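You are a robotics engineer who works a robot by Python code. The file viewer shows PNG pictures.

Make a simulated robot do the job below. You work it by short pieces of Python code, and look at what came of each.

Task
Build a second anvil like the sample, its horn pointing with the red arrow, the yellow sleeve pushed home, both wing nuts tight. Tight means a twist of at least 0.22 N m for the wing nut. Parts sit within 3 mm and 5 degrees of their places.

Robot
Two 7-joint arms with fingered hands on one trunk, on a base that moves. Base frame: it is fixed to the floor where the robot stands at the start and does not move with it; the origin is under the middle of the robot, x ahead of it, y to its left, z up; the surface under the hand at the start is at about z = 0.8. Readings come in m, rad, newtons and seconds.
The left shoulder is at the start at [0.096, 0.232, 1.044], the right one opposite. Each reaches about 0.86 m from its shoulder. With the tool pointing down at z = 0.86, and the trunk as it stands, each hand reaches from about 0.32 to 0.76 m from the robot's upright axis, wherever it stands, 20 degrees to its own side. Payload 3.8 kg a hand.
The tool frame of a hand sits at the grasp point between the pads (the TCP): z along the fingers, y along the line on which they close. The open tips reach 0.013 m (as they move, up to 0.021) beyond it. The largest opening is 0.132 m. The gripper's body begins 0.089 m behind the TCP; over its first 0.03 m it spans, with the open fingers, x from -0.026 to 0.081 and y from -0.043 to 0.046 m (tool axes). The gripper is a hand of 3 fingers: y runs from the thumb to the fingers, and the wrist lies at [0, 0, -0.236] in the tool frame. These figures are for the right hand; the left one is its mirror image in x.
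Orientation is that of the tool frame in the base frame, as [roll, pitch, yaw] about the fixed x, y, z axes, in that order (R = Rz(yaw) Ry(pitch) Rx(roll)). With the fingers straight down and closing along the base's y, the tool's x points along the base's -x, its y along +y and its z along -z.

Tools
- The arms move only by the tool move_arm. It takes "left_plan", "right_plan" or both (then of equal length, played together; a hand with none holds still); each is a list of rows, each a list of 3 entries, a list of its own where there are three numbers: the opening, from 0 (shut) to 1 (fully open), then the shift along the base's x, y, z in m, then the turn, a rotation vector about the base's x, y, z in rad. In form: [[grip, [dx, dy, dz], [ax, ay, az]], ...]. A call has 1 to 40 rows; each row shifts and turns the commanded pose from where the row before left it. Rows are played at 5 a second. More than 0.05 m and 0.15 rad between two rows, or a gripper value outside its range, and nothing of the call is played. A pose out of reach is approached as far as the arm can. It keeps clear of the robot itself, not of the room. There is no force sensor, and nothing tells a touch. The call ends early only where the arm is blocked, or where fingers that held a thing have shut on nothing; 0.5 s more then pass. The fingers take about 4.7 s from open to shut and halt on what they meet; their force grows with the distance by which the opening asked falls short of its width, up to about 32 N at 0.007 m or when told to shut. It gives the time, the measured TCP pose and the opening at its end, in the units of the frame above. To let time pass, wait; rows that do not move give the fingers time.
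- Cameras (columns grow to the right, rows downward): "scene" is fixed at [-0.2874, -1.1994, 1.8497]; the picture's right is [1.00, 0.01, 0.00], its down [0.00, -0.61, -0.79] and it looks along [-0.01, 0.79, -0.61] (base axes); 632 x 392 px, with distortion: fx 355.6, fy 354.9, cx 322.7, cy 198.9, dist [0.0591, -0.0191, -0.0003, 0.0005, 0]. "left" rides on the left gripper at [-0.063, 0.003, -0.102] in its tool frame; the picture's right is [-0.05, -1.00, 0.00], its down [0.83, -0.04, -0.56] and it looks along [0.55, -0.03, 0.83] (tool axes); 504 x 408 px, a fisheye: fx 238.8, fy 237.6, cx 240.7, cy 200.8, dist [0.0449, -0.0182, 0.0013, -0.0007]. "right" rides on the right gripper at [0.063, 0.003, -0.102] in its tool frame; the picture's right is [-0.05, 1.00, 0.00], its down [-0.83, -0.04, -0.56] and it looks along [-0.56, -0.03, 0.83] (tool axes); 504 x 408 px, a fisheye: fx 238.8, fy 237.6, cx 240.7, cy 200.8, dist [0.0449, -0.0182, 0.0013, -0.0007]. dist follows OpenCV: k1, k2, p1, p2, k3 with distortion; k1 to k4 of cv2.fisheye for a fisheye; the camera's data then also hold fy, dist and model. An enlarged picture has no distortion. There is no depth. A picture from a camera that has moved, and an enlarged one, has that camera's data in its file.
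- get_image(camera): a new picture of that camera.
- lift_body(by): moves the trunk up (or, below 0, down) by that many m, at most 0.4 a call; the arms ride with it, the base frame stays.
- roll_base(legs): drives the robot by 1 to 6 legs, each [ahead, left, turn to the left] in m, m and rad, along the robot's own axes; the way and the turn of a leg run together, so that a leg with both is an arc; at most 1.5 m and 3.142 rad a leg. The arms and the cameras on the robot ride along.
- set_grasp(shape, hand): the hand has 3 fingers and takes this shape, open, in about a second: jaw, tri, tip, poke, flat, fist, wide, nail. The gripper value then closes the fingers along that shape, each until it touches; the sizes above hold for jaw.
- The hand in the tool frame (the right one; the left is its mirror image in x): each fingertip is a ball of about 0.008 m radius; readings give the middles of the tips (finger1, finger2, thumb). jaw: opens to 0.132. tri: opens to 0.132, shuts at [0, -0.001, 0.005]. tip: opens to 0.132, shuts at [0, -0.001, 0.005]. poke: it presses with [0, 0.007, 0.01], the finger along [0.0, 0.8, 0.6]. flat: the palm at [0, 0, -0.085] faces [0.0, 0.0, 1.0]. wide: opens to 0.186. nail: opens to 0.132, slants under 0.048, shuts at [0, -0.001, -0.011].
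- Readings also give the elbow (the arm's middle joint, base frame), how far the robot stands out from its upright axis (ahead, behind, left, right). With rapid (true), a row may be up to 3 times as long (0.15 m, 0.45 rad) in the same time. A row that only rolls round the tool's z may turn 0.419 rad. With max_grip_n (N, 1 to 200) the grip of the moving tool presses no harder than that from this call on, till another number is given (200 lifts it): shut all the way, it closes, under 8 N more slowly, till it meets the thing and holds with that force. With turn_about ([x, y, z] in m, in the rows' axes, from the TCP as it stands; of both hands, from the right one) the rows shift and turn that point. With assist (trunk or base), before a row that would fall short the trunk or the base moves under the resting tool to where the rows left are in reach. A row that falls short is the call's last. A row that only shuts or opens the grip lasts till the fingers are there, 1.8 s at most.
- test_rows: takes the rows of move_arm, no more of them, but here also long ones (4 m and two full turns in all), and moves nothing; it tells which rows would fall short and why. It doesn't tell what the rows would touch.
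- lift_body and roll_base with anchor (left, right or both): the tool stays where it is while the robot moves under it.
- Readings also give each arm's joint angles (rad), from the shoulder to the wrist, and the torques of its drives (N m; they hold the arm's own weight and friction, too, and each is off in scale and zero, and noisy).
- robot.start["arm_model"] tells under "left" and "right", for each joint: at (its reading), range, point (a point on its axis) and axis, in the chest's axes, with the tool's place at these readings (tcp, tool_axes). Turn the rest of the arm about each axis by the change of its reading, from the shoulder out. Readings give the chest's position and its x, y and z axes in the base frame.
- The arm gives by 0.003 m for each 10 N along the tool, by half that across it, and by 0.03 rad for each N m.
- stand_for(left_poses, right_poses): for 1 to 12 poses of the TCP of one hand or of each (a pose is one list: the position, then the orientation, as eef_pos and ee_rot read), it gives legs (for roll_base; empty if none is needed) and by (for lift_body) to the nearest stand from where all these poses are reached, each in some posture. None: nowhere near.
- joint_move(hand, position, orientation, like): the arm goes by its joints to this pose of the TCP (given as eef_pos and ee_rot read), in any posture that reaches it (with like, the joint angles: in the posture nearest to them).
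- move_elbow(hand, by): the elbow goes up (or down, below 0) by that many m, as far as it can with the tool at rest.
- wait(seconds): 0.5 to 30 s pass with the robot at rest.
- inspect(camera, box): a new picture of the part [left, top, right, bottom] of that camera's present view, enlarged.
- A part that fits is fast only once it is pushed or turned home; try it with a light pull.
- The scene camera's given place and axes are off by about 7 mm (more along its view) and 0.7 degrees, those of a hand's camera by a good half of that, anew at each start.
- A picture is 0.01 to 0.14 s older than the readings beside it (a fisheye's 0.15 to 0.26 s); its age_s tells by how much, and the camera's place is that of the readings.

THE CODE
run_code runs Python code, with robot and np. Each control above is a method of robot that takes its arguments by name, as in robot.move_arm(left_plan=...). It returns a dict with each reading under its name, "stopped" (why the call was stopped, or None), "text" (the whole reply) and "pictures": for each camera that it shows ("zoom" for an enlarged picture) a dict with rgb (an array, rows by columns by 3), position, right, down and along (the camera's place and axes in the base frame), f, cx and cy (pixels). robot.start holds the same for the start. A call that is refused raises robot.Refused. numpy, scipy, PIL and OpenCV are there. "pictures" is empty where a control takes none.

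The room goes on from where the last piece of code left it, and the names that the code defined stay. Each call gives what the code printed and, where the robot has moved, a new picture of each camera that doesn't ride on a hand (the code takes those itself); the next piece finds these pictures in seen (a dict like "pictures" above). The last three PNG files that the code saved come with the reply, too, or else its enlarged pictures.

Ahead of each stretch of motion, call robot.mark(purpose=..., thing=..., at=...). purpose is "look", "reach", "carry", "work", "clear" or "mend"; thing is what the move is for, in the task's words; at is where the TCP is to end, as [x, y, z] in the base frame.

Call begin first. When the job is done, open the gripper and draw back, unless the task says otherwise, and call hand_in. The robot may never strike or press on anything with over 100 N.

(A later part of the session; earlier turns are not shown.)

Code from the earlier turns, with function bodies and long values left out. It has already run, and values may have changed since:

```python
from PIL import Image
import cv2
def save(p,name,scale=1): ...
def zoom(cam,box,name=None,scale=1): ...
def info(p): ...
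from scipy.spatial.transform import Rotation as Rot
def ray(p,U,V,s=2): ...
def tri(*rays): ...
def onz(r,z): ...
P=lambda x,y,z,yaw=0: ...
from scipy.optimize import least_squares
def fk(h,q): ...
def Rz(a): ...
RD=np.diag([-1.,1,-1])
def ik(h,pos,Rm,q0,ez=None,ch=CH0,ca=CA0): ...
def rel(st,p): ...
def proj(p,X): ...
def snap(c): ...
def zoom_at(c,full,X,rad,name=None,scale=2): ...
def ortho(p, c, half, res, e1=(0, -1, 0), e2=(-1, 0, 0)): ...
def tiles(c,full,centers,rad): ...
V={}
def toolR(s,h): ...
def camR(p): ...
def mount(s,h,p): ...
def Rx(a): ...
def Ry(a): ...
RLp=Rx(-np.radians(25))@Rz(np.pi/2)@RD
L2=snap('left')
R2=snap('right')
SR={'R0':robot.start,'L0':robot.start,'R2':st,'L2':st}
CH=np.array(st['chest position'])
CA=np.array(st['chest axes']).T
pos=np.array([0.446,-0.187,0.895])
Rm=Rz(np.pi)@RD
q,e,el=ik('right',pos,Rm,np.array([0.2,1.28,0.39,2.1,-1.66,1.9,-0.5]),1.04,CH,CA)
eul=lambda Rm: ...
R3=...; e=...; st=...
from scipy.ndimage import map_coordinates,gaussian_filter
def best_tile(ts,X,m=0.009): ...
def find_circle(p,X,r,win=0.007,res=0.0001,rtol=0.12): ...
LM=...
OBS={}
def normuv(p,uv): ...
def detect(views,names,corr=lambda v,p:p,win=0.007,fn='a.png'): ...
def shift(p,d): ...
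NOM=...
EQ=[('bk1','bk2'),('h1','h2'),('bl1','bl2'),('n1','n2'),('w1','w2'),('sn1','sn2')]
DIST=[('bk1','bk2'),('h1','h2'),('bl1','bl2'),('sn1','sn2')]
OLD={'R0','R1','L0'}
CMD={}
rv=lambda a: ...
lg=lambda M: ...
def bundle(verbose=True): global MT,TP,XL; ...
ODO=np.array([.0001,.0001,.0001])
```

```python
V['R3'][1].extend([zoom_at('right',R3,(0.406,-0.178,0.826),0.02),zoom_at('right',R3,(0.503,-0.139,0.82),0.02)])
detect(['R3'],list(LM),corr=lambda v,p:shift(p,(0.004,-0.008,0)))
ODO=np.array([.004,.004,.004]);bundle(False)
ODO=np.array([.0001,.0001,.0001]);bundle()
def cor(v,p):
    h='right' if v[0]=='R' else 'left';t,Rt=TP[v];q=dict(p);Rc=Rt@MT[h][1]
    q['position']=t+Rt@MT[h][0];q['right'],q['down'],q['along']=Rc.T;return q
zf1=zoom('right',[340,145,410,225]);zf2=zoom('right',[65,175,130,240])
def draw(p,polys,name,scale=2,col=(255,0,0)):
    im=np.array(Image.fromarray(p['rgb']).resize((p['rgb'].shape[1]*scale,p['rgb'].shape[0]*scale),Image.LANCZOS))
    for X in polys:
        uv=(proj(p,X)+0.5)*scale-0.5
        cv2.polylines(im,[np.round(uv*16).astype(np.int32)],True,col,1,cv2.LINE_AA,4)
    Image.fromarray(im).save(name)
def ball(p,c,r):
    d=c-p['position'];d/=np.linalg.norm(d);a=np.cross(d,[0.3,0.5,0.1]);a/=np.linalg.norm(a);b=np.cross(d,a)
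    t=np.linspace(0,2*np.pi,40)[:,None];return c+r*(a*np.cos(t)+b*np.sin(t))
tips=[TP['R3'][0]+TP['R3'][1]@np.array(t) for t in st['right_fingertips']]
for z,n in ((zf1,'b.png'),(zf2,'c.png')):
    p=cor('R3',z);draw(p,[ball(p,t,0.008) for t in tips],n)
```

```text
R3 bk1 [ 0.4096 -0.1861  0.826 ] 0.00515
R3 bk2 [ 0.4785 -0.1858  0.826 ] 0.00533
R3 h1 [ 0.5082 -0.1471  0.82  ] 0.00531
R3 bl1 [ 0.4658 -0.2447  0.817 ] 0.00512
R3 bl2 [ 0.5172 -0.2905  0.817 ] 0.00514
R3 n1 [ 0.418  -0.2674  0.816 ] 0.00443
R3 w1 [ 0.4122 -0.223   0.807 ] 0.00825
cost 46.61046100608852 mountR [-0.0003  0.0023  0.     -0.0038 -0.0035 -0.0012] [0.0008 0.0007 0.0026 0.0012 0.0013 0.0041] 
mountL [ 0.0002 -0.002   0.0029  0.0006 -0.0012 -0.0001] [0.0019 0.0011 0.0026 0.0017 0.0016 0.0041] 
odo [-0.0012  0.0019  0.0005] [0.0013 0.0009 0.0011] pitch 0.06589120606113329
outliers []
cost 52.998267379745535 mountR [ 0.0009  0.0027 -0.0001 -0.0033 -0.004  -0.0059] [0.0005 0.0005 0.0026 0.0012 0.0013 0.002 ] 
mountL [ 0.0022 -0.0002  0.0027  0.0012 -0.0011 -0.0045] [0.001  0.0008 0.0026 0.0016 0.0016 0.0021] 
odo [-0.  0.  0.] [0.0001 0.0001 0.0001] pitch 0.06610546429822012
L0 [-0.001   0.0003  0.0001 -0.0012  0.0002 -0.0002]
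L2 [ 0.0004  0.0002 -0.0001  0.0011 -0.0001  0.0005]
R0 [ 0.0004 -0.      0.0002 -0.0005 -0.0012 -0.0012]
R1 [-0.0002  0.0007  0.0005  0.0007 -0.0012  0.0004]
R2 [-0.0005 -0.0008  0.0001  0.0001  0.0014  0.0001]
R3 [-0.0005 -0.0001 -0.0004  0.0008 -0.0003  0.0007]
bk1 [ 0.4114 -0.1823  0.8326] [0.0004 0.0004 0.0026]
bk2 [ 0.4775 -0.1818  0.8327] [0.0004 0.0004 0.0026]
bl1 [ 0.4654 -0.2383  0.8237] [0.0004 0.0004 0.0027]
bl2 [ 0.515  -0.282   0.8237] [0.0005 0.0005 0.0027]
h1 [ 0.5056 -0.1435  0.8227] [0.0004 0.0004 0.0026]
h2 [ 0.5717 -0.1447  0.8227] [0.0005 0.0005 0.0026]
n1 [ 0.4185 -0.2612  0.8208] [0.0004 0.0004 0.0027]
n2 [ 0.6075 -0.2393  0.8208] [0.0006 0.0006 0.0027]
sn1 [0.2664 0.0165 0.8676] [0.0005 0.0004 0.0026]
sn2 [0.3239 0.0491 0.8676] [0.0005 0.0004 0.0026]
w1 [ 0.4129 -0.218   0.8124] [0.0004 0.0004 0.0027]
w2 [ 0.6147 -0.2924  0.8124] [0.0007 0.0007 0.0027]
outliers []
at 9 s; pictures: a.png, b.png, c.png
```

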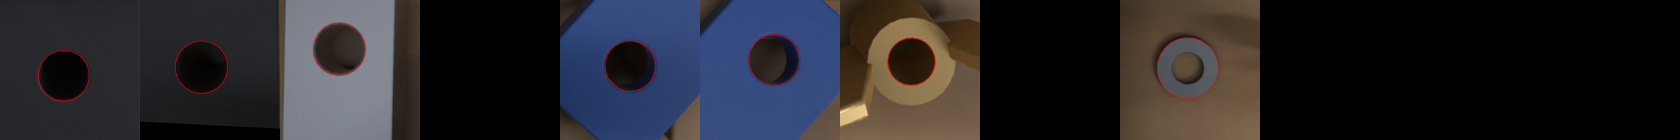

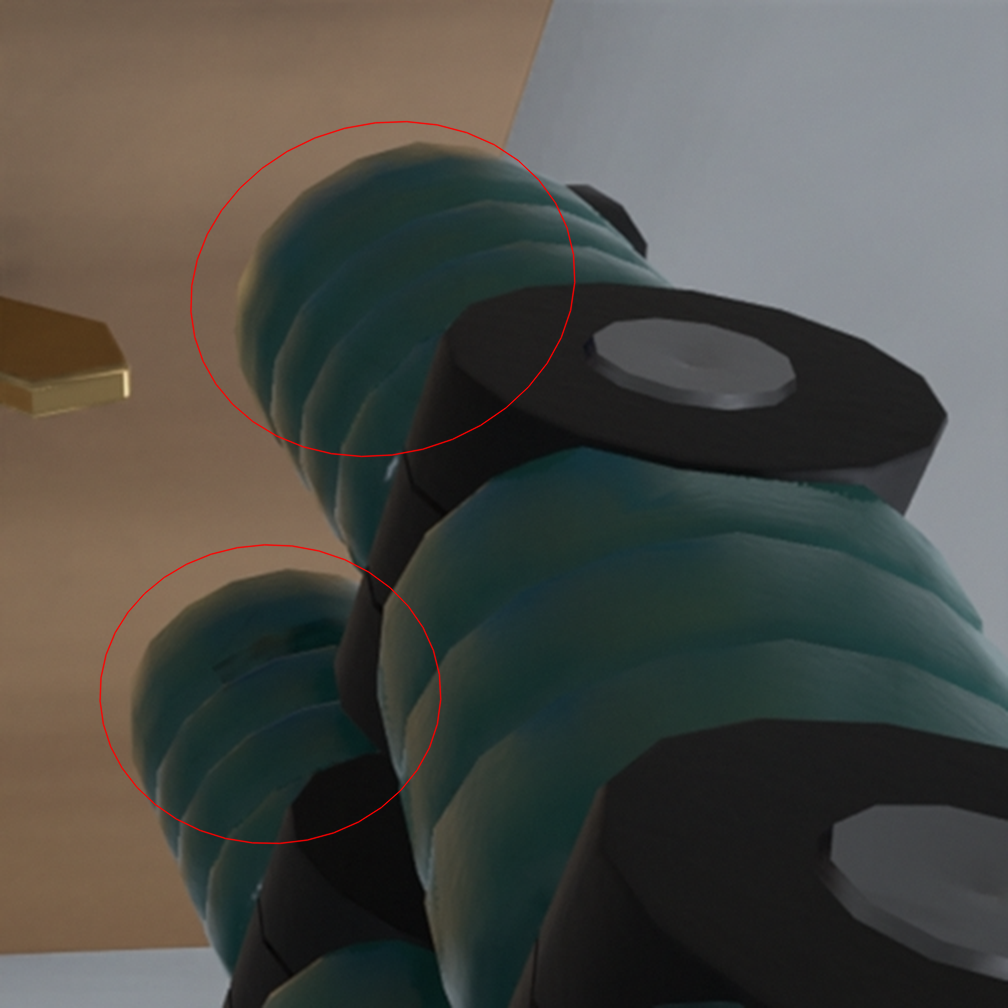

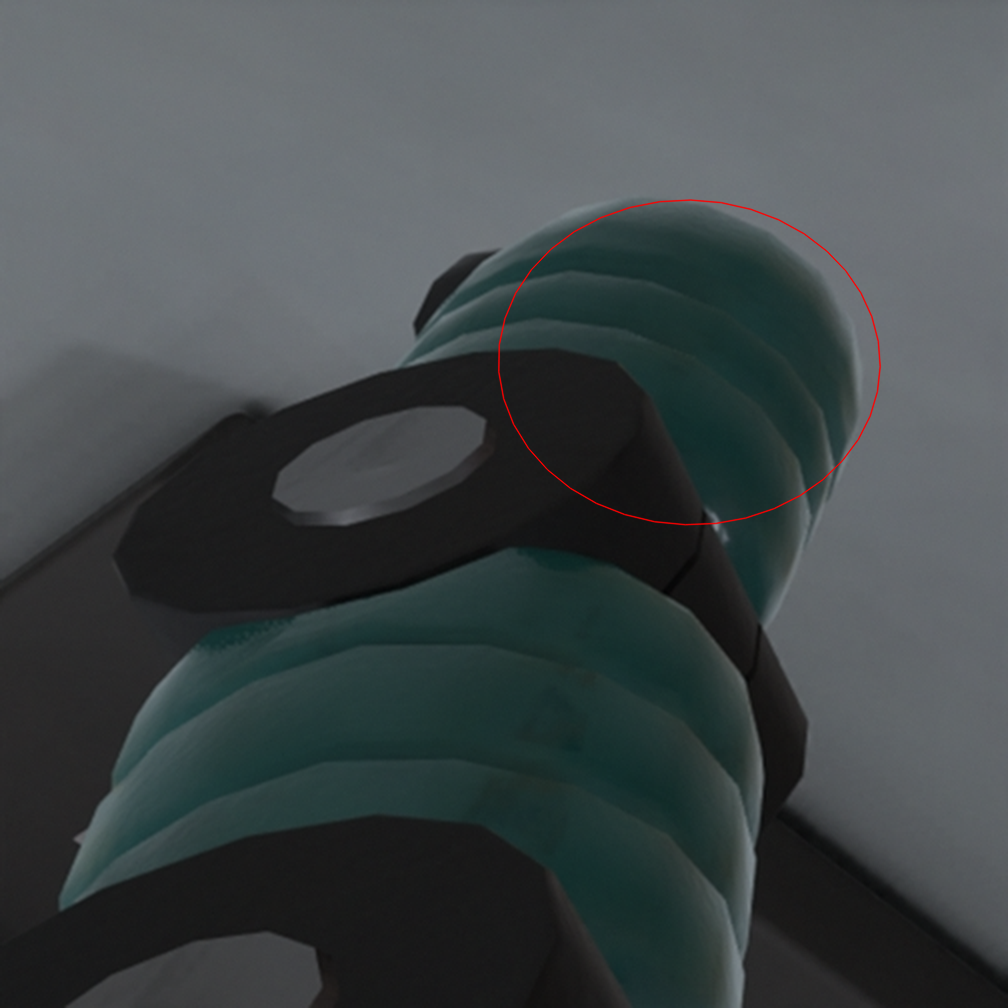

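```python
def camdir(p,U,V_,s=2):
    u=(U+0.5)/s-0.5; v=(V_+0.5)/s-0.5;d=np.array([(u-p['cx'])/p['f'],(v-p['cy'])/p['f'],1]);return d/np.linalg.norm(d)
FT=[(camdir(zf1,*u),np.array([0.012,0.0737,0.0054]),0.0079) for u in [(238,305),(258,240),(330,172),(420,142)]]
FT+=[(camdir(zf1,*u),np.array([-0.012,0.0737,0.0054]),0.0079) for u in [(132,715),(148,645),(215,588),(285,569)]]
FT+=[(camdir(zf2,*u),np.array([0,-0.0749,0.0039]),0.0087) for u in [(860,385),(850,330),(810,275),(740,220),(660,198),(600,203)]]
def ftres(mt): return np.array([np.linalg.norm(np.cross(c-mt[0],mt[1]@d))-r for d,c,r in FT])
print(ftres(MT['right']))
s=least_squares(lambda x:ftres((MT['right'][0]+x,MT['right'][1]))*1000,np.zeros(3));print(s.x,s.fun)
def bundle(verbose=True):
    global MT,TP,XL
    vs=sorted({v for v,k in OBS});ks=sorted({k for v,k in OBS})
    nv=len(vs)
    def unpack(x):
        mt={h:(NOM[h][0]+x[6*i:6*i+3],rv(x[6*i+3:6*i+6])@NOM[h][1]) for i,h in enumerate(('right','left'))}
        tp={}
        for i,v in enumerate(vs):
            h='right' if v[0]=='R' else 'left';d=x[16+6*i:22+6*i]
            tp[v]=(np.array(SR[v][h+'_eef_pos'])+d[:3],rv(d[3:])@TR0[v])
        xl={k:x[16+6*nv+3*i:19+6*nv+3*i] for i,k in enumerate(ks)}
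        return mt,tp,xl
    TR0={v:toolR(SR[v],'right' if v[0]=='R' else 'left') for v in vs}
    def res(x,parts=False):
        mt,tp,xl=unpack(x)
        r=[x[:12]/np.tile([.004]*3+[.007]*3,2),x[12:15]/ODO,ftres(mt['right'])/0.0005]
        cp={}
        for i,v in enumerate(vs):
            h='right' if v[0]=='R' else 'left';d=x[16+6*i:22+6*i];p,Rt=tp[v];c=V[v][0]
            r+=[d[:3]/0.0005,d[3:]/0.002,(p+Rt@NOM[h][0]-c['position'])/0.001,lg(Rt@NOM[h][1]@camR(c).T)/0.002]
            if v in CMD: r+=[(p-CMD[v][0])/0.001,lg(Rt@CMD[v][1].T)/0.004]
            o=p+Rt@mt[h][0];Rc=Rt@mt[h][1]
            if v in OLD: o=Rz(x[14])@o+[x[12],x[13],0];Rc=Rz(x[14])@Rc
            cp[v]=(o,Rc)
        ro=[]
        for (v,k),uv in OBS.items():
            o,Rc=cp[v];d=Rc.T@(xl[k]-o);n=np.linalg.norm(d);e=np.r_[uv,1];e/=np.linalg.norm(e)
            ro.append((d/n-e)/np.hypot(0.0002,0.00006/n))
        r+=[[(xl[a][2]-xl[b][2])/0.00015 for a,b in EQ if a in xl and b in xl],[(np.linalg.norm(xl[a]-xl[b])-x[15])/0.0001 for a,b in DIST if a in xl and b in xl]]
        r+=[(xl[k]-LM[k][0])/0.05 for k in ks]
        if parts: return ro
        return np.concatenate(r+ro)
    x0=np.r_[np.zeros(15),0.066,np.zeros(6*nv),np.concatenate([LM[k][0] for k in ks])]
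    s=least_squares(res,x0,x_scale=0.001,method='lm')
    MT,TP,XL=unpack(s.x);sg=np.sqrt(np.diag(np.linalg.inv(s.jac.T@s.jac)))
    print('cost',round(2*s.cost,1),'mountR',s.x[:6],sg[:6],'\nmountL',s.x[6:12],'\nodo',s.x[12:15],'pitch',round(s.x[15],5))
    for i,v in enumerate(vs):
        if verbose is True or (verbose and v in verbose): print(v,s.x[16+6*i:22+6*i],TP[v][0])
    for i,k in enumerate(ks):
        if verbose is True or (verbose and k in verbose): print(k,XL[k],sg[16+6*nv+3*i:19+6*nv+3*i])
    out=[(k,round(np.linalg.norm(e),1)) for k,e in zip(OBS,res(s.x,True)) if np.linalg.norm(e)>2.5]
    print('outliers',out)
    if not out:
        for k in ks: LM[k]=(XL[k].copy(),LM[k][1])
ODO=np.array([.003,.003,.003]);bundle()
def grid(im,c,half,res,step=0.01):
    im=im.copy()
    if np.isscalar(half): half=(half,half)
    for y in np.arange(np.ceil((c[1]-half[0])/step),np.floor((c[1]+half[0])/step)+1)*step:
        u=int(round((c[1]-y+half[0])/res));cv2.line(im,(u,0),(u,12),(255,255,0),1);cv2.putText(im,'%d'%round(y*1000),(u-14,24),0,0.35,(255,255,0),1)
        for x in np.arange(np.ceil((c[0]-half[1])/step),np.floor((c[0]+half[1])/step)+1)*step:
            w=int(round((c[0]-x+half[1])/res));cv2.circle(im,(u,w),1,(0,255,0),-1);cv2.putText(im,'%d'%round(x*1000),(0,w+4),0,0.35,(255,255,0),1)
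    return im
zz=cor('R3',zoom_at('right',R3,(0.445,-0.17,0.82),0.07))
c=(0.445,-0.17,0.8195);Image.fromarray(grid(ortho(zz,c,0.07,0.00015),c,0.07,0.00015)).save('a.png')
```

```text
[-0.0015 -0.0017 -0.0016 -0.001  -0.0017 -0.0017 -0.0014 -0.0007 -0.001  -0.0015 -0.002  -0.0016 -0.001  -0.0007]
[-0.0005 -0.0001  0.0031] [ 0.0246  0.0519 -0.1614 -0.2976 -0.3023  0.1705  0.2781  0.3674  0.1095  0.0412 -0.2617 -0.0798  0.0254 -0.0874]
cost 53.6 mountR [ 0.0003  0.0026  0.0029 -0.0034 -0.0038 -0.0033] [0.0003 0.0003 0.0003 0.0011 0.0012 0.0021] 
mountL [ 0.0011 -0.0012  0.0057  0.0009 -0.0011 -0.0021] 
odo [-0.0006  0.0012  0.0005] pitch 0.06598
L0 [-0.001   0.      0.0001 -0.0013  0.0002 -0.0005] [0.2862 0.1064 1.0883]
L2 [ 0.0003  0.0004 -0.0002  0.0013 -0.0001  0.0007] [0.1451 0.3162 1.188 ]
R0 [ 0.0004 -0.0002  0.0002 -0.0008 -0.0011 -0.0016] [ 0.3183 -0.1931  1.1295]
R1 [-0.0002  0.0005  0.0004  0.0004 -0.001   0.    ] [ 0.3181 -0.1936  1.2289]
R2 [-0.0005 -0.0005  0.      0.0006  0.0013  0.0003] [0.3112 0.064  1.2292]
R3 [-0.0005  0.0002 -0.0001  0.001  -0.0004  0.0009] [ 0.446  -0.1864  0.895 ]
bk1 [ 0.4111 -0.1817  0.8302] [0.0004 0.0004 0.0006]
bk2 [ 0.4771 -0.1814  0.8302] [0.0004 0.0004 0.0006]
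bl1 [ 0.4649 -0.2377  0.8212] [0.0005 0.0005 0.0007]
bl2 [ 0.5142 -0.2815  0.8212] [0.0006 0.0006 0.0007]
h1 [ 0.5052 -0.1432  0.8203] [0.0004 0.0005 0.0007]
h2 [ 0.5712 -0.1445  0.8203] [0.0005 0.0005 0.0007]
n1 [ 0.418  -0.2605  0.8183] [0.0005 0.0005 0.0007]
n2 [ 0.6067 -0.2391  0.8183] [0.0006 0.0007 0.0007]
sn1 [0.2668 0.017  0.8652] [0.0004 0.0005 0.0007]
sn2 [0.3243 0.0495 0.8652] [0.0005 0.0004 0.0007]
w1 [ 0.4125 -0.2174  0.8099] [0.0005 0.0004 0.0007]
w2 [ 0.6137 -0.2921  0.8099] [0.0007 0.0007 0.0007]
outliers []
at 9 s; pictures: a.png
```

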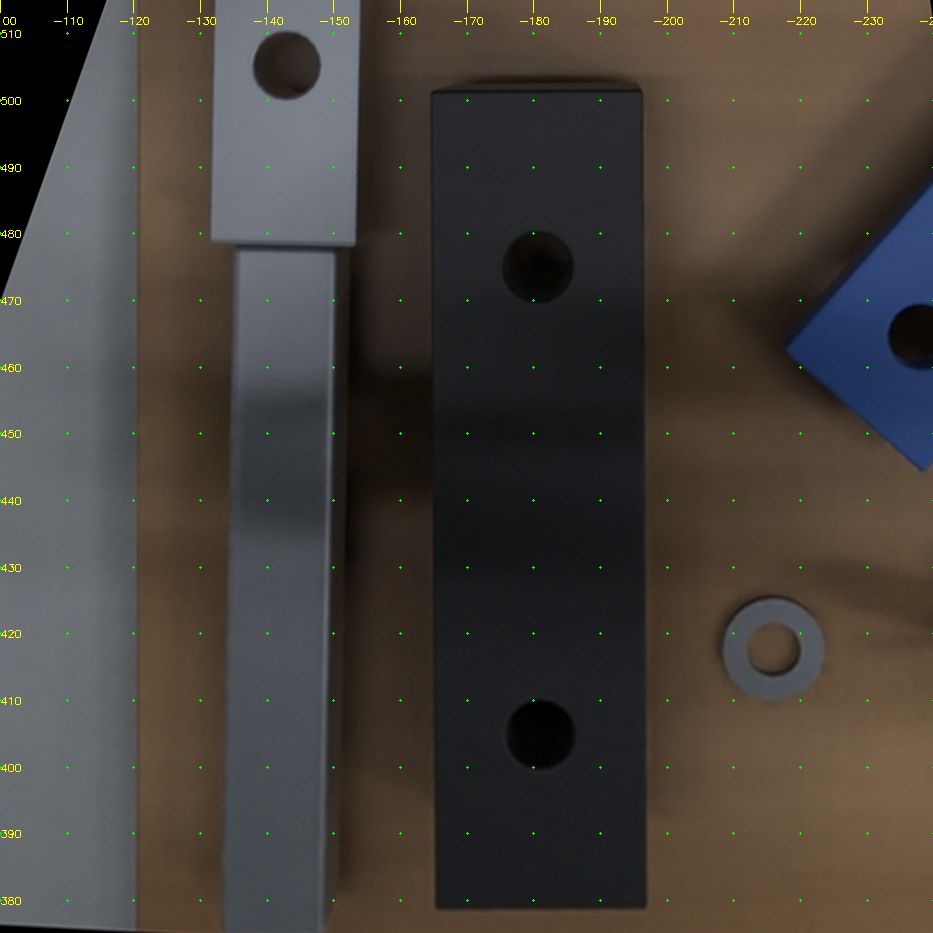

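```python
from scipy.interpolate import PchipInterpolator
W0=0.132
C={'right':[np.array([0.446,-0.187,0.895]),Rz(np.pi)@RD,1.0],'left':[np.array(st['left_eef_pos']),toolR(st,'left'),1.0]}
def rows_of(h,poses):
    p,Rm,g=C[h];out=[]
    for q,Rq,gq in poses:
        out.append([float(np.clip(gq,0,1)),[float(a) for a in q-p],[float(a) for a in lg(Rq@Rm.T)]]);p,Rm=q,Rq
    return out
def path(h,pts,Rend=None,w=None,n=None,start=None,turn=None,rspan=(0,1),vmax=0.045):
    p,Rm,g=start or C[h]
    Pn=np.array([p]+[np.array(a,float) for a in pts]);d=np.r_[0,np.cumsum(np.linalg.norm(np.diff(Pn,axis=0),axis=1)+1e-9)]
    r=np.array([0,0,turn]) if turn is not None else (lg(Rend@Rm.T) if Rend is not None else np.zeros(3))
    ge=g if w is None else w/W0
    if n is None: n=int(max(2,np.ceil(1.5*d[-1]/vmax),np.ceil(1.35*np.linalg.norm(r)/0.148/(rspan[1]-rspan[0]))))
    f=PchipInterpolator(d/d[-1],Pn);t=np.arange(1,n+1)/n;s=0.35*t+0.65*(3*t*t-2*t**3)
    return [(f(min(a,1)),rv(r*np.clip((a-rspan[0])/(rspan[1]-rspan[0]),0,1))@Rm,g+(ge-g)*b) for a,b in zip(s,t)]
def show(s,h='right'):
    print('t',s['clock'],'stopped',s['stopped'],h,'pos',s[h+'_eef_pos'],'err',np.array(s[h+'_eef_pos'])-C[h][0],'rerr',lg(toolR(s,h)@C[h][1].T),'w',s[h+'_width'])
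    print('   tips',s[h+'_fingertips'],'q',s[h+'_joint angles'],'tq',s[h+'_joint torques'],'elb',s[h+'_elbow'])
    extra=[x for x in s['text'].split('\n') if not x.startswith(('clock','left_','right_','trunk','robot x','stands','chest'))]
    if extra: print('   ',extra)
def play(right=None,left=None,test=False,quiet=False,**kw):
    global st
    a={}
    if right: a['right_plan']=rows_of('right',right)
    if left: a['left_plan']=rows_of('left',left)
    if test:
        t=robot.test_rows(**a)['text'];print(t);return 'short' not in t
    st=robot.move_arm(**a,**kw)
    for h,ps in (('right',right),('left',left)):
        if ps:
            C[h]=list(ps[-1])
            if not quiet or st['stopped']: show(st,h)
    return st
pr=path('right',[(0.4441,-0.1825,0.852)],Rz(np.pi+0.005)@RD,w=0.036,n=18)
pl=path('left',[(0.25,0.44,1.0),(0.28,0.46,0.838)],RLp,n=18)
if play(pr,pl,test=True): play(pr,pl)
```

```text
every row is in reach
left fingertips at the last pose, as now bent (base frame): [[0.207, 0.467, 0.828], [0.207, 0.446, 0.838], [0.356, 0.457, 0.834]]
right fingertips at the last pose, as now bent (base frame): [[0.457, -0.257, 0.847], [0.433, -0.257, 0.847], [0.444, -0.108, 0.848]]
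t 12.8 stopped None right pos [0.4449, -0.183, 0.8522] err [ 0.0008 -0.0005  0.0002] rerr [-0.0006  0.002   0.004 ] w 0.0324
   tips [[0.0117, 0.0218, 0.0049], [-0.0121, 0.0218, 0.0035], [-0.0004, -0.0187, 0.0024]] q [-0.061, 1.375, 0.386, 2.068, -1.728, 1.644, -0.702] tq [3.23, 16.81, 9.21, 0.95, -0.03, -0.09, -0.01] elb [0.2325, -0.3926, 1.072]
    ["left joints allow a turn about the tool's z of: [3.316, -2.793]", "right joints allow a turn about the tool's z of: [3.665, -2.269]"]
t 12.8 stopped None left pos [0.2821, 0.4581, 0.8375] err [ 0.0021 -0.0019 -0.0005] rerr [0.0013 0.0024 0.0007] w 0.1318
   tips [[-0.0128, 0.0739, 0.0052], [0.0116, 0.0733, 0.0057], [0.0002, -0.0751, 0.0037]] q [1.463, 1.157, -1.241, 1.663, -1.229, 1.248, 0.253] tq [12.91, 7.58, 7.03, 0.11, 0.3, -0.05, -0.01] elb [-0.0002, 0.6318, 1.1107]
    ["left joints allow a turn about the tool's z of: [3.316, -2.793]", "right joints allow a turn about the tool's z of: [3.665, -2.269]"]
at 13 s; pictures: scene
```

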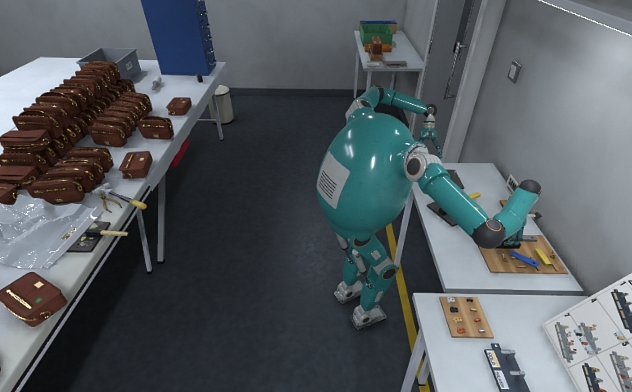

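```python
st=robot.wait(seconds=0.5);show(st)
R4=snap('right');L4=snap('left');SR['R4']=SR['L4']=st
save(R4,'a.png',2);save(L4,'b.png',2)
zf=zoom('right',[170,110,320,260],'c.png',2)
```

```text
t 13.3 stopped None right pos [0.4449, -0.1831, 0.8523] err [ 0.0008 -0.0006  0.0003] rerr [-0.0006  0.002   0.004 ] w 0.0352
   tips [[0.0115, 0.0262, 0.0052], [-0.012, 0.0264, 0.0049], [-0.0003, -0.0269, 0.0034]] q [-0.061, 1.377, 0.386, 2.068, -1.728, 1.644, -0.702] tq [2.99, 16.48, 9.3, 1.2, -0.03, -0.05, 0.0] elb [0.2325, -0.3926, 1.072]
at 13 s; pictures: scene, a.png, b.png, c.png
```

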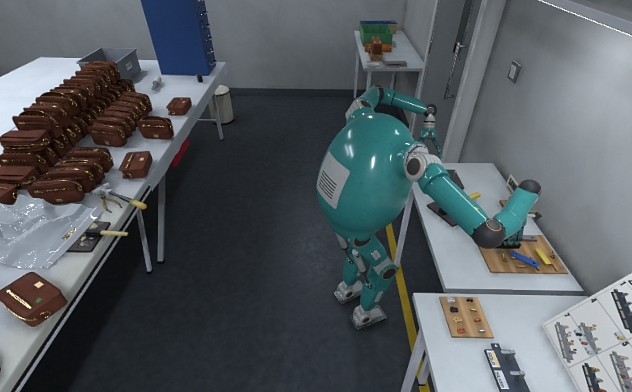

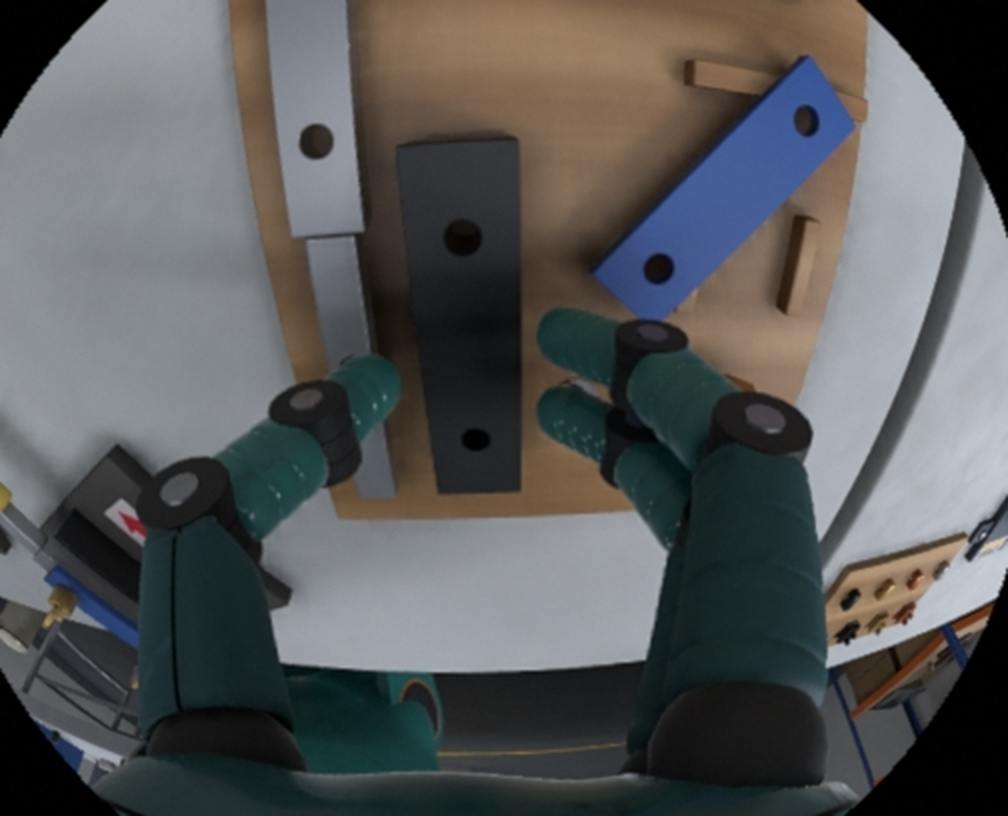

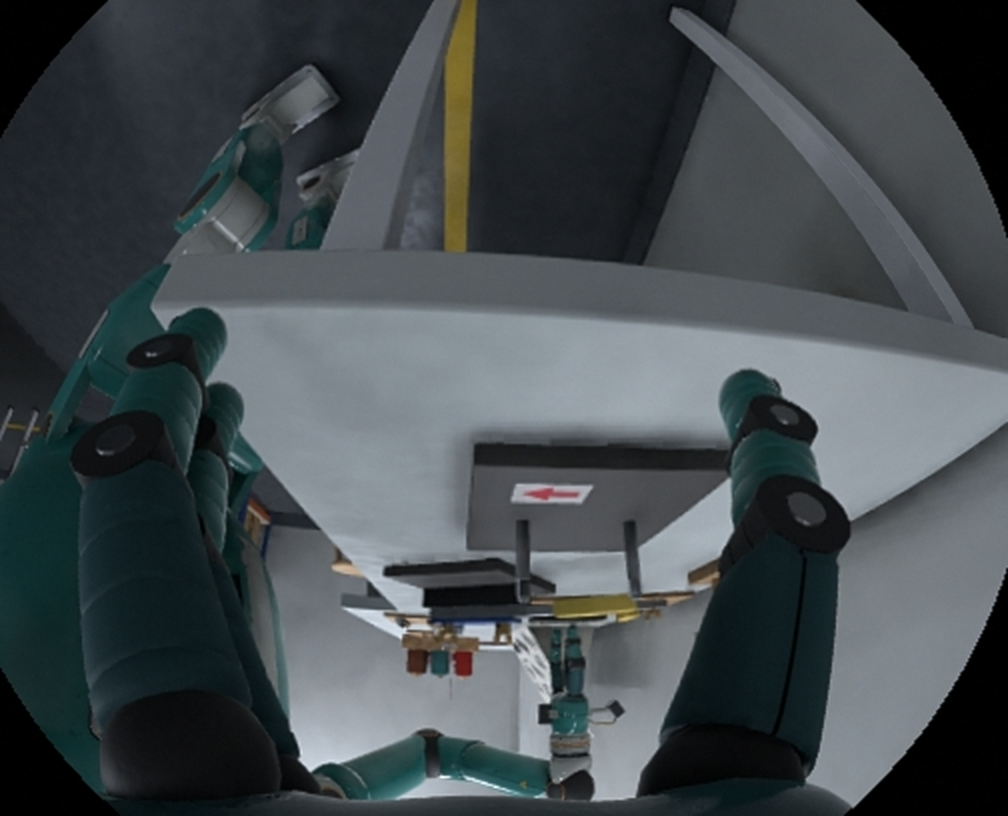

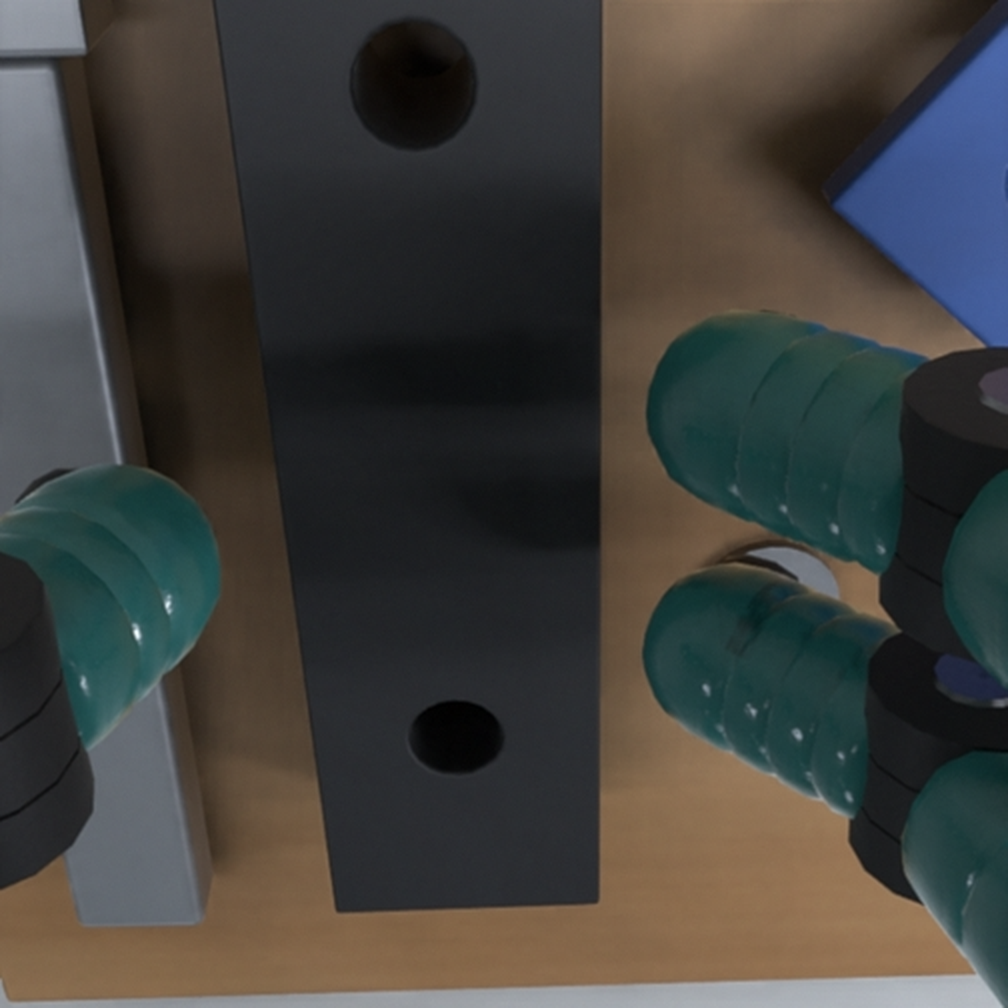

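```python
def provisional(v,full,s):
    h='right' if v[0]=='R' else 'left';SR[v]=s
    Ra=toolR(s,h);Rb=camR(full)@NOM[h][1].T;Rt=rv(0.5*lg(Rb@Ra.T))@Ra
    TP[v]=(0.8*np.array(s[h+'_eef_pos'])+0.2*(full['position']-Rt@NOM[h][0]),Rt)
def addview(v,names,rad=0.016,fn='a.png',win=0.003):
    h='right' if v[0]=='R' else 'left';full=snap(h);provisional(v,full,st)
    V[v]=(full,tiles(h,cor(v,full),[LM[k][0] for k in names],rad))
    CM[v]=(C[h][0].copy(),C[h][1].copy())
    if names: detect([v],names,corr=cor,win=win,fn=fn)
CM={}
addview('R4',['bk1','bk2','h1','bl1','bl2'])
bundle(['R4','bk1','bk2','h1'])
addview('L4',[])
p=cor('L4',L4);print('wall',onz(ray(p,622,262),0),onz(ray(p,706,0),0))
zl=cor('L4',zoom_at('left',p,(0.345,0.29,0.84),0.055))
def side(p,c,half,res,name):
    im=ortho(p,c,half,res,e1=(-1,0,0),e2=(0,0,-1))
    if np.isscalar(half): half=(half,half)
    im=np.clip(255*(im/255.)**0.7,0,255).astype(np.uint8)
    for x in np.arange(np.ceil((c[0]-half[0])*100),(c[0]+half[0])*100)/100:
        u=int(round((c[0]-x+half[0])/res));cv2.putText(im,'%d'%round(x*1000),(u-10,12),0,0.35,(255,255,0),1)
        for z in np.arange(np.ceil((c[2]-half[1])*100),(c[2]+half[1])*100)/100:
            w=int(round((c[2]-z+half[1])/res));cv2.circle(im,(u,w),1,(0,255,0),-1);cv2.putText(im,'%d'%round(z*1000),(0,w+4),0,0.35,(255,255,0),1)
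    Image.fromarray(im).save(name)
side(zl,(0.345,0.29,0.84),(0.055,0.035),0.0001,'b.png')
ims=[]
for v in ('R0','R1','R2','L0'):
    row=[]
    for X in ((0.313,0.29,0.863),(0.379,0.29,0.863)):
        t=best_tile([cor(v,t) for t in V[v][1]],X)
        row.append(grid(ortho(t,X,0.01,0.00006),X,0.01,0.00006,0.005) if t else np.zeros((333,333,3),np.uint8))
    ims.append(np.vstack(row))
Image.fromarray(np.hstack(ims)).save('c.png')
```

```text
R4 bk1 [ 0.4113 -0.1827  0.8302] 0.00493
R4 bk2 [ 0.4774 -0.1824  0.8302] 0.00511
R4 h1 [ 0.5055 -0.1442  0.8203] 0.00519
R4 bl1 [ 0.4651 -0.239   0.8212] 0.005
R4 bl2 [ 0.5145 -0.2827  0.8212] 0.00494
cost 60.5 mountR [ 0.0002  0.0026  0.0029 -0.0031 -0.0036 -0.0031] [0.0003 0.0003 0.0003 0.001  0.0011 0.0021] 
mountL [ 0.001  -0.0013  0.0058  0.0012 -0.001  -0.0018] 
odo [-0.0006  0.001   0.0005] pitch 0.066
R4 [-0.0003  0.0008 -0.      0.0001 -0.0012 -0.0004] [ 0.4446 -0.1823  0.8523]
bk1 [ 0.4111 -0.1821  0.8301] [0.0004 0.0003 0.0005]
bk2 [ 0.4772 -0.1818  0.8301] [0.0004 0.0004 0.0005]
h1 [ 0.5054 -0.1436  0.8202] [0.0004 0.0004 0.0005]
outliers []
wall [ 0.649  -0.2085  0.    ] [0.65   0.4458 0.    ]
at 13 s; pictures: a.png, b.png, c.png
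```

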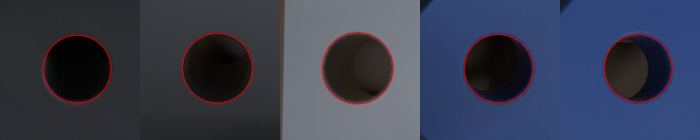

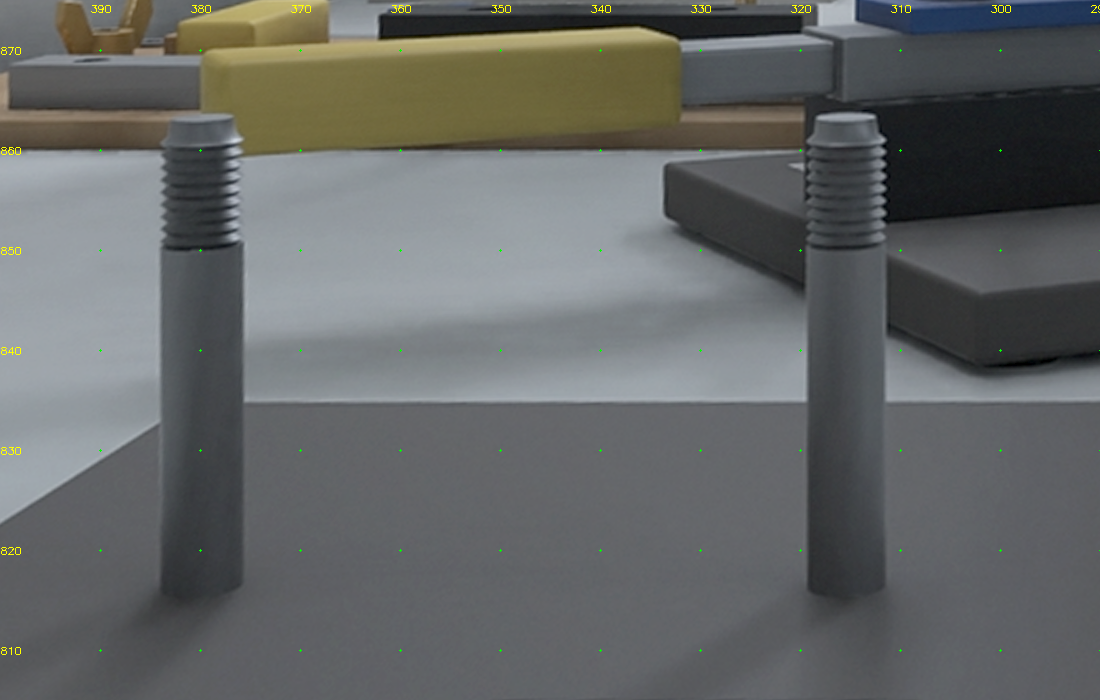

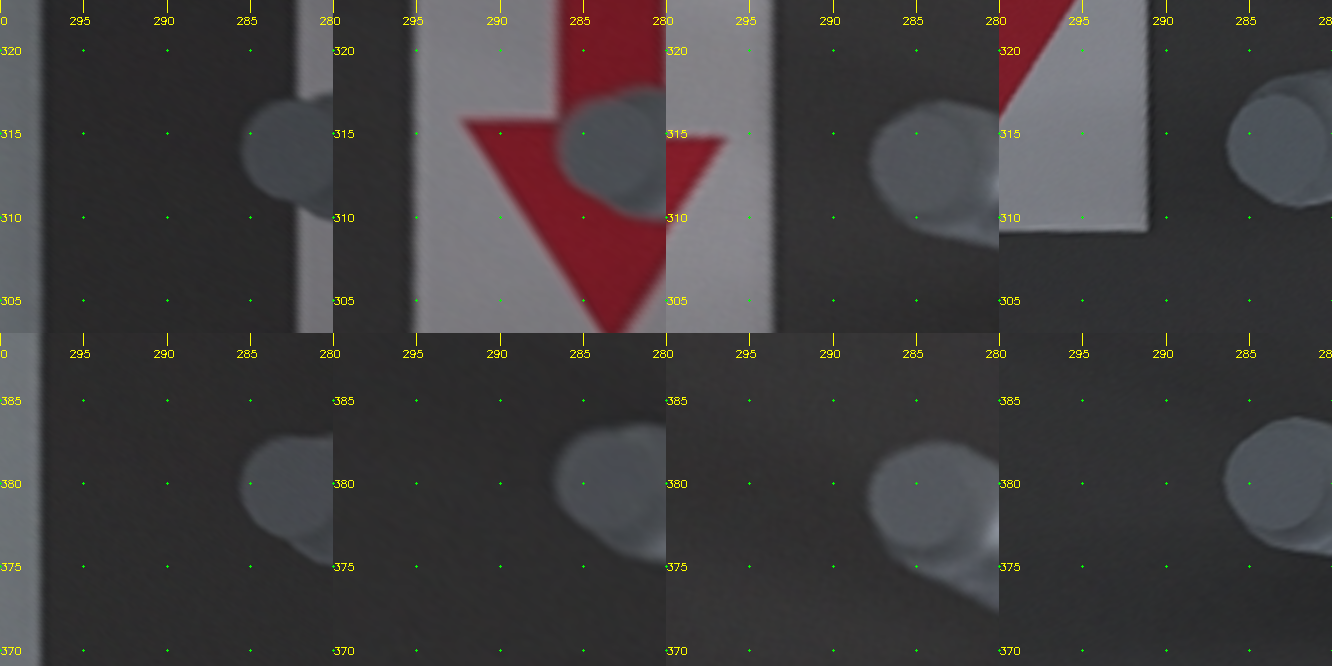

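```python
LM['s1']=(np.array([0.3135,0.2845,0.8625]),0.003);LM['s2']=(np.array([0.3795,0.2845,0.8625]),0.003)
EQ.append(('s1','s2'));DIST.append(('s1','s2'))
detect(['R0','R1','R2','L0'],['s1','s2'],corr=cor,win=0.003,fn='b.png')
OBS[('L4','s1')]=normuv(zl,proj(zl,[0.3155,0.29,0.8633])[0]);OBS[('L4','s2')]=normuv(zl,proj(zl,[0.3798,0.29,0.8633])[0])
bundle(['R4','L4','s1','s2','bk1','bk2'])
def hold(h,g=None,n=1,d=(0,0,0),start=None):
    p,Rm,g0=start or C[h];return [(p+np.array(d)*(i+1)/n,Rm,g0 if g is None else g) for i in range(n)]
pr=path('right',[(0.4438,-0.1833,0.829)],n=5)
pr+=hold('right',0,1,(0,0.0008,0),pr[-1]);pr+=hold('right',0,4,start=pr[-1])
play(pr)
save(snap('right'),'a.png',2)
```

```text
R0 s1 [0.3141 0.2832 0.8625] 0.003
R0 s2 [0.38   0.2832 0.8625] 0.00304
R1 s1 [0.3142 0.2842 0.8625] 0.00302
R1 s2 [0.3803 0.2841 0.8625] 0.00306
R2 s1 [0.3133 0.285  0.8625] 0.00305
R2 s2 [0.3793 0.2851 0.8625] 0.00305
L0 s1 [0.3142 0.2836 0.8625] 0.00301
L0 s2 [0.3803 0.2837 0.8625] 0.00306
cost 81.2 mountR [ 0.0001  0.0029  0.0032 -0.0031 -0.0043  0.0008] [0.0003 0.0003 0.0003 0.001  0.001  0.0012] 
mountL [-0.0011 -0.0011  0.0056  0.0009 -0.0006  0.002 ] 
odo [-0.0015  0.0012  0.0006] pitch 0.06602
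L4 [-0.0007  0.0007  0.     -0.0003  0.0003 -0.0006] [0.2813 0.4588 0.8378]
R4 [-0.0003  0.0007  0.      0.     -0.0013 -0.0005] [ 0.4446 -0.1824  0.8523]
bk1 [ 0.4109 -0.1821  0.83  ] [0.0003 0.0003 0.0005]
bk2 [ 0.4769 -0.1821  0.83  ] [0.0004 0.0003 0.0005]
s1 [0.315  0.2854 0.8622] [0.0005 0.0004 0.0006]
s2 [0.3811 0.2852 0.8623] [0.0005 0.0004 0.0006]
outliers []
t 16.2 stopped None right pos [0.4443, -0.1836, 0.8275] err [ 0.0005 -0.0011 -0.0015] rerr [-0.0026  0.002   0.004 ] w 0.0263
   tips [[0.0116, 0.0202, 0.005], [-0.0115, 0.0195, 0.0049], [-0.0003, -0.02, 0.0033]] q [-0.054, 1.356, 0.318, 2.056, -1.777, 1.597, -0.71] tq [3.33, 17.16, 10.03, 1.34, -0.05, -0.1, 0.01] elb [0.2303, -0.3898, 1.0608]
    ["right joints allow a turn about the tool's z of: [3.84, -2.269]"]
at 16 s; pictures: scene, b.png, a.png
```

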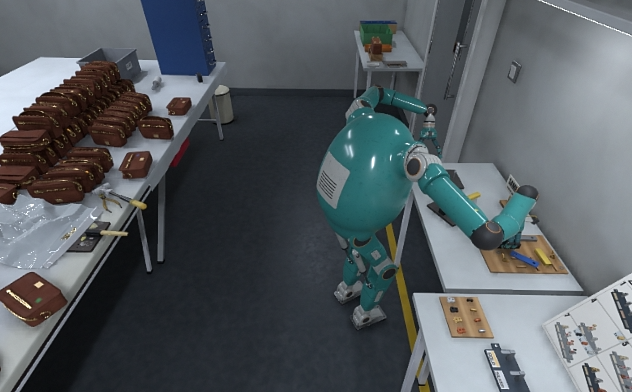

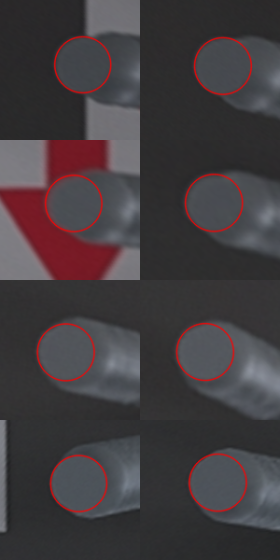

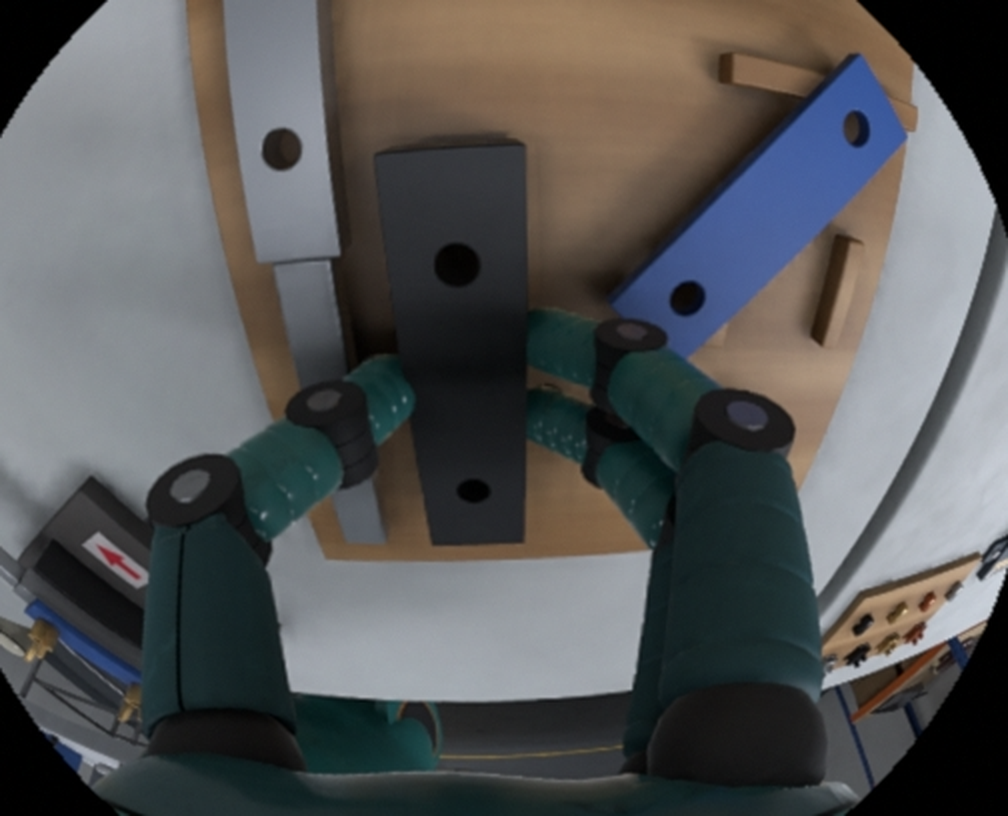

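```python
robot.mark(purpose='carry',thing='black block of the anvil',at=[0.348,0.285,0.836])
pr=path('right',[(0.4438,-0.1825,0.85),(0.443,-0.175,0.89),(0.435,-0.10,0.918),(0.40,0.12,0.918),(0.355,0.27,0.908),(0.348,0.285,0.892)],n=24)
if play(pr,test=True):
    play(pr)
    addview('R5',[]);addview('L5',[])
    save(V['R5'][0],'a.png',2)
    zl=cor('L4',zoom_at('left',cor('L4',V['L5'][0]),(0.347,0.285,0.865),0.065))
    side(zl,(0.347,0.2853,0.865),(0.065,0.04),0.0001,'b.png')
```

```text
every row is in reach
right fingertips at the last pose, as now bent (base frame): [[0.36, 0.265, 0.887], [0.336, 0.265, 0.887], [0.348, 0.306, 0.889]]
t 21.4 stopped None right pos [0.3482, 0.2853, 0.8916] err [ 0.0002  0.0003 -0.0004] rerr [0.0006 0.002  0.002 ] w 0.0263
   tips [[0.0116, 0.0202, 0.005], [-0.0115, 0.0195, 0.0049], [-0.0003, -0.02, 0.0033]] q [1.662, 0.641, -1.127, 1.74, -1.691, 1.677, 0.325] tq [15.06, 6.68, 12.35, 1.34, 0.0, -0.18, -0.04] elb [0.4159, -0.0063, 1.0974]
    ["right joints allow a turn about the tool's z of: [2.618, -3.316]"]
at 21 s; pictures: scene, a.png, b.png
```

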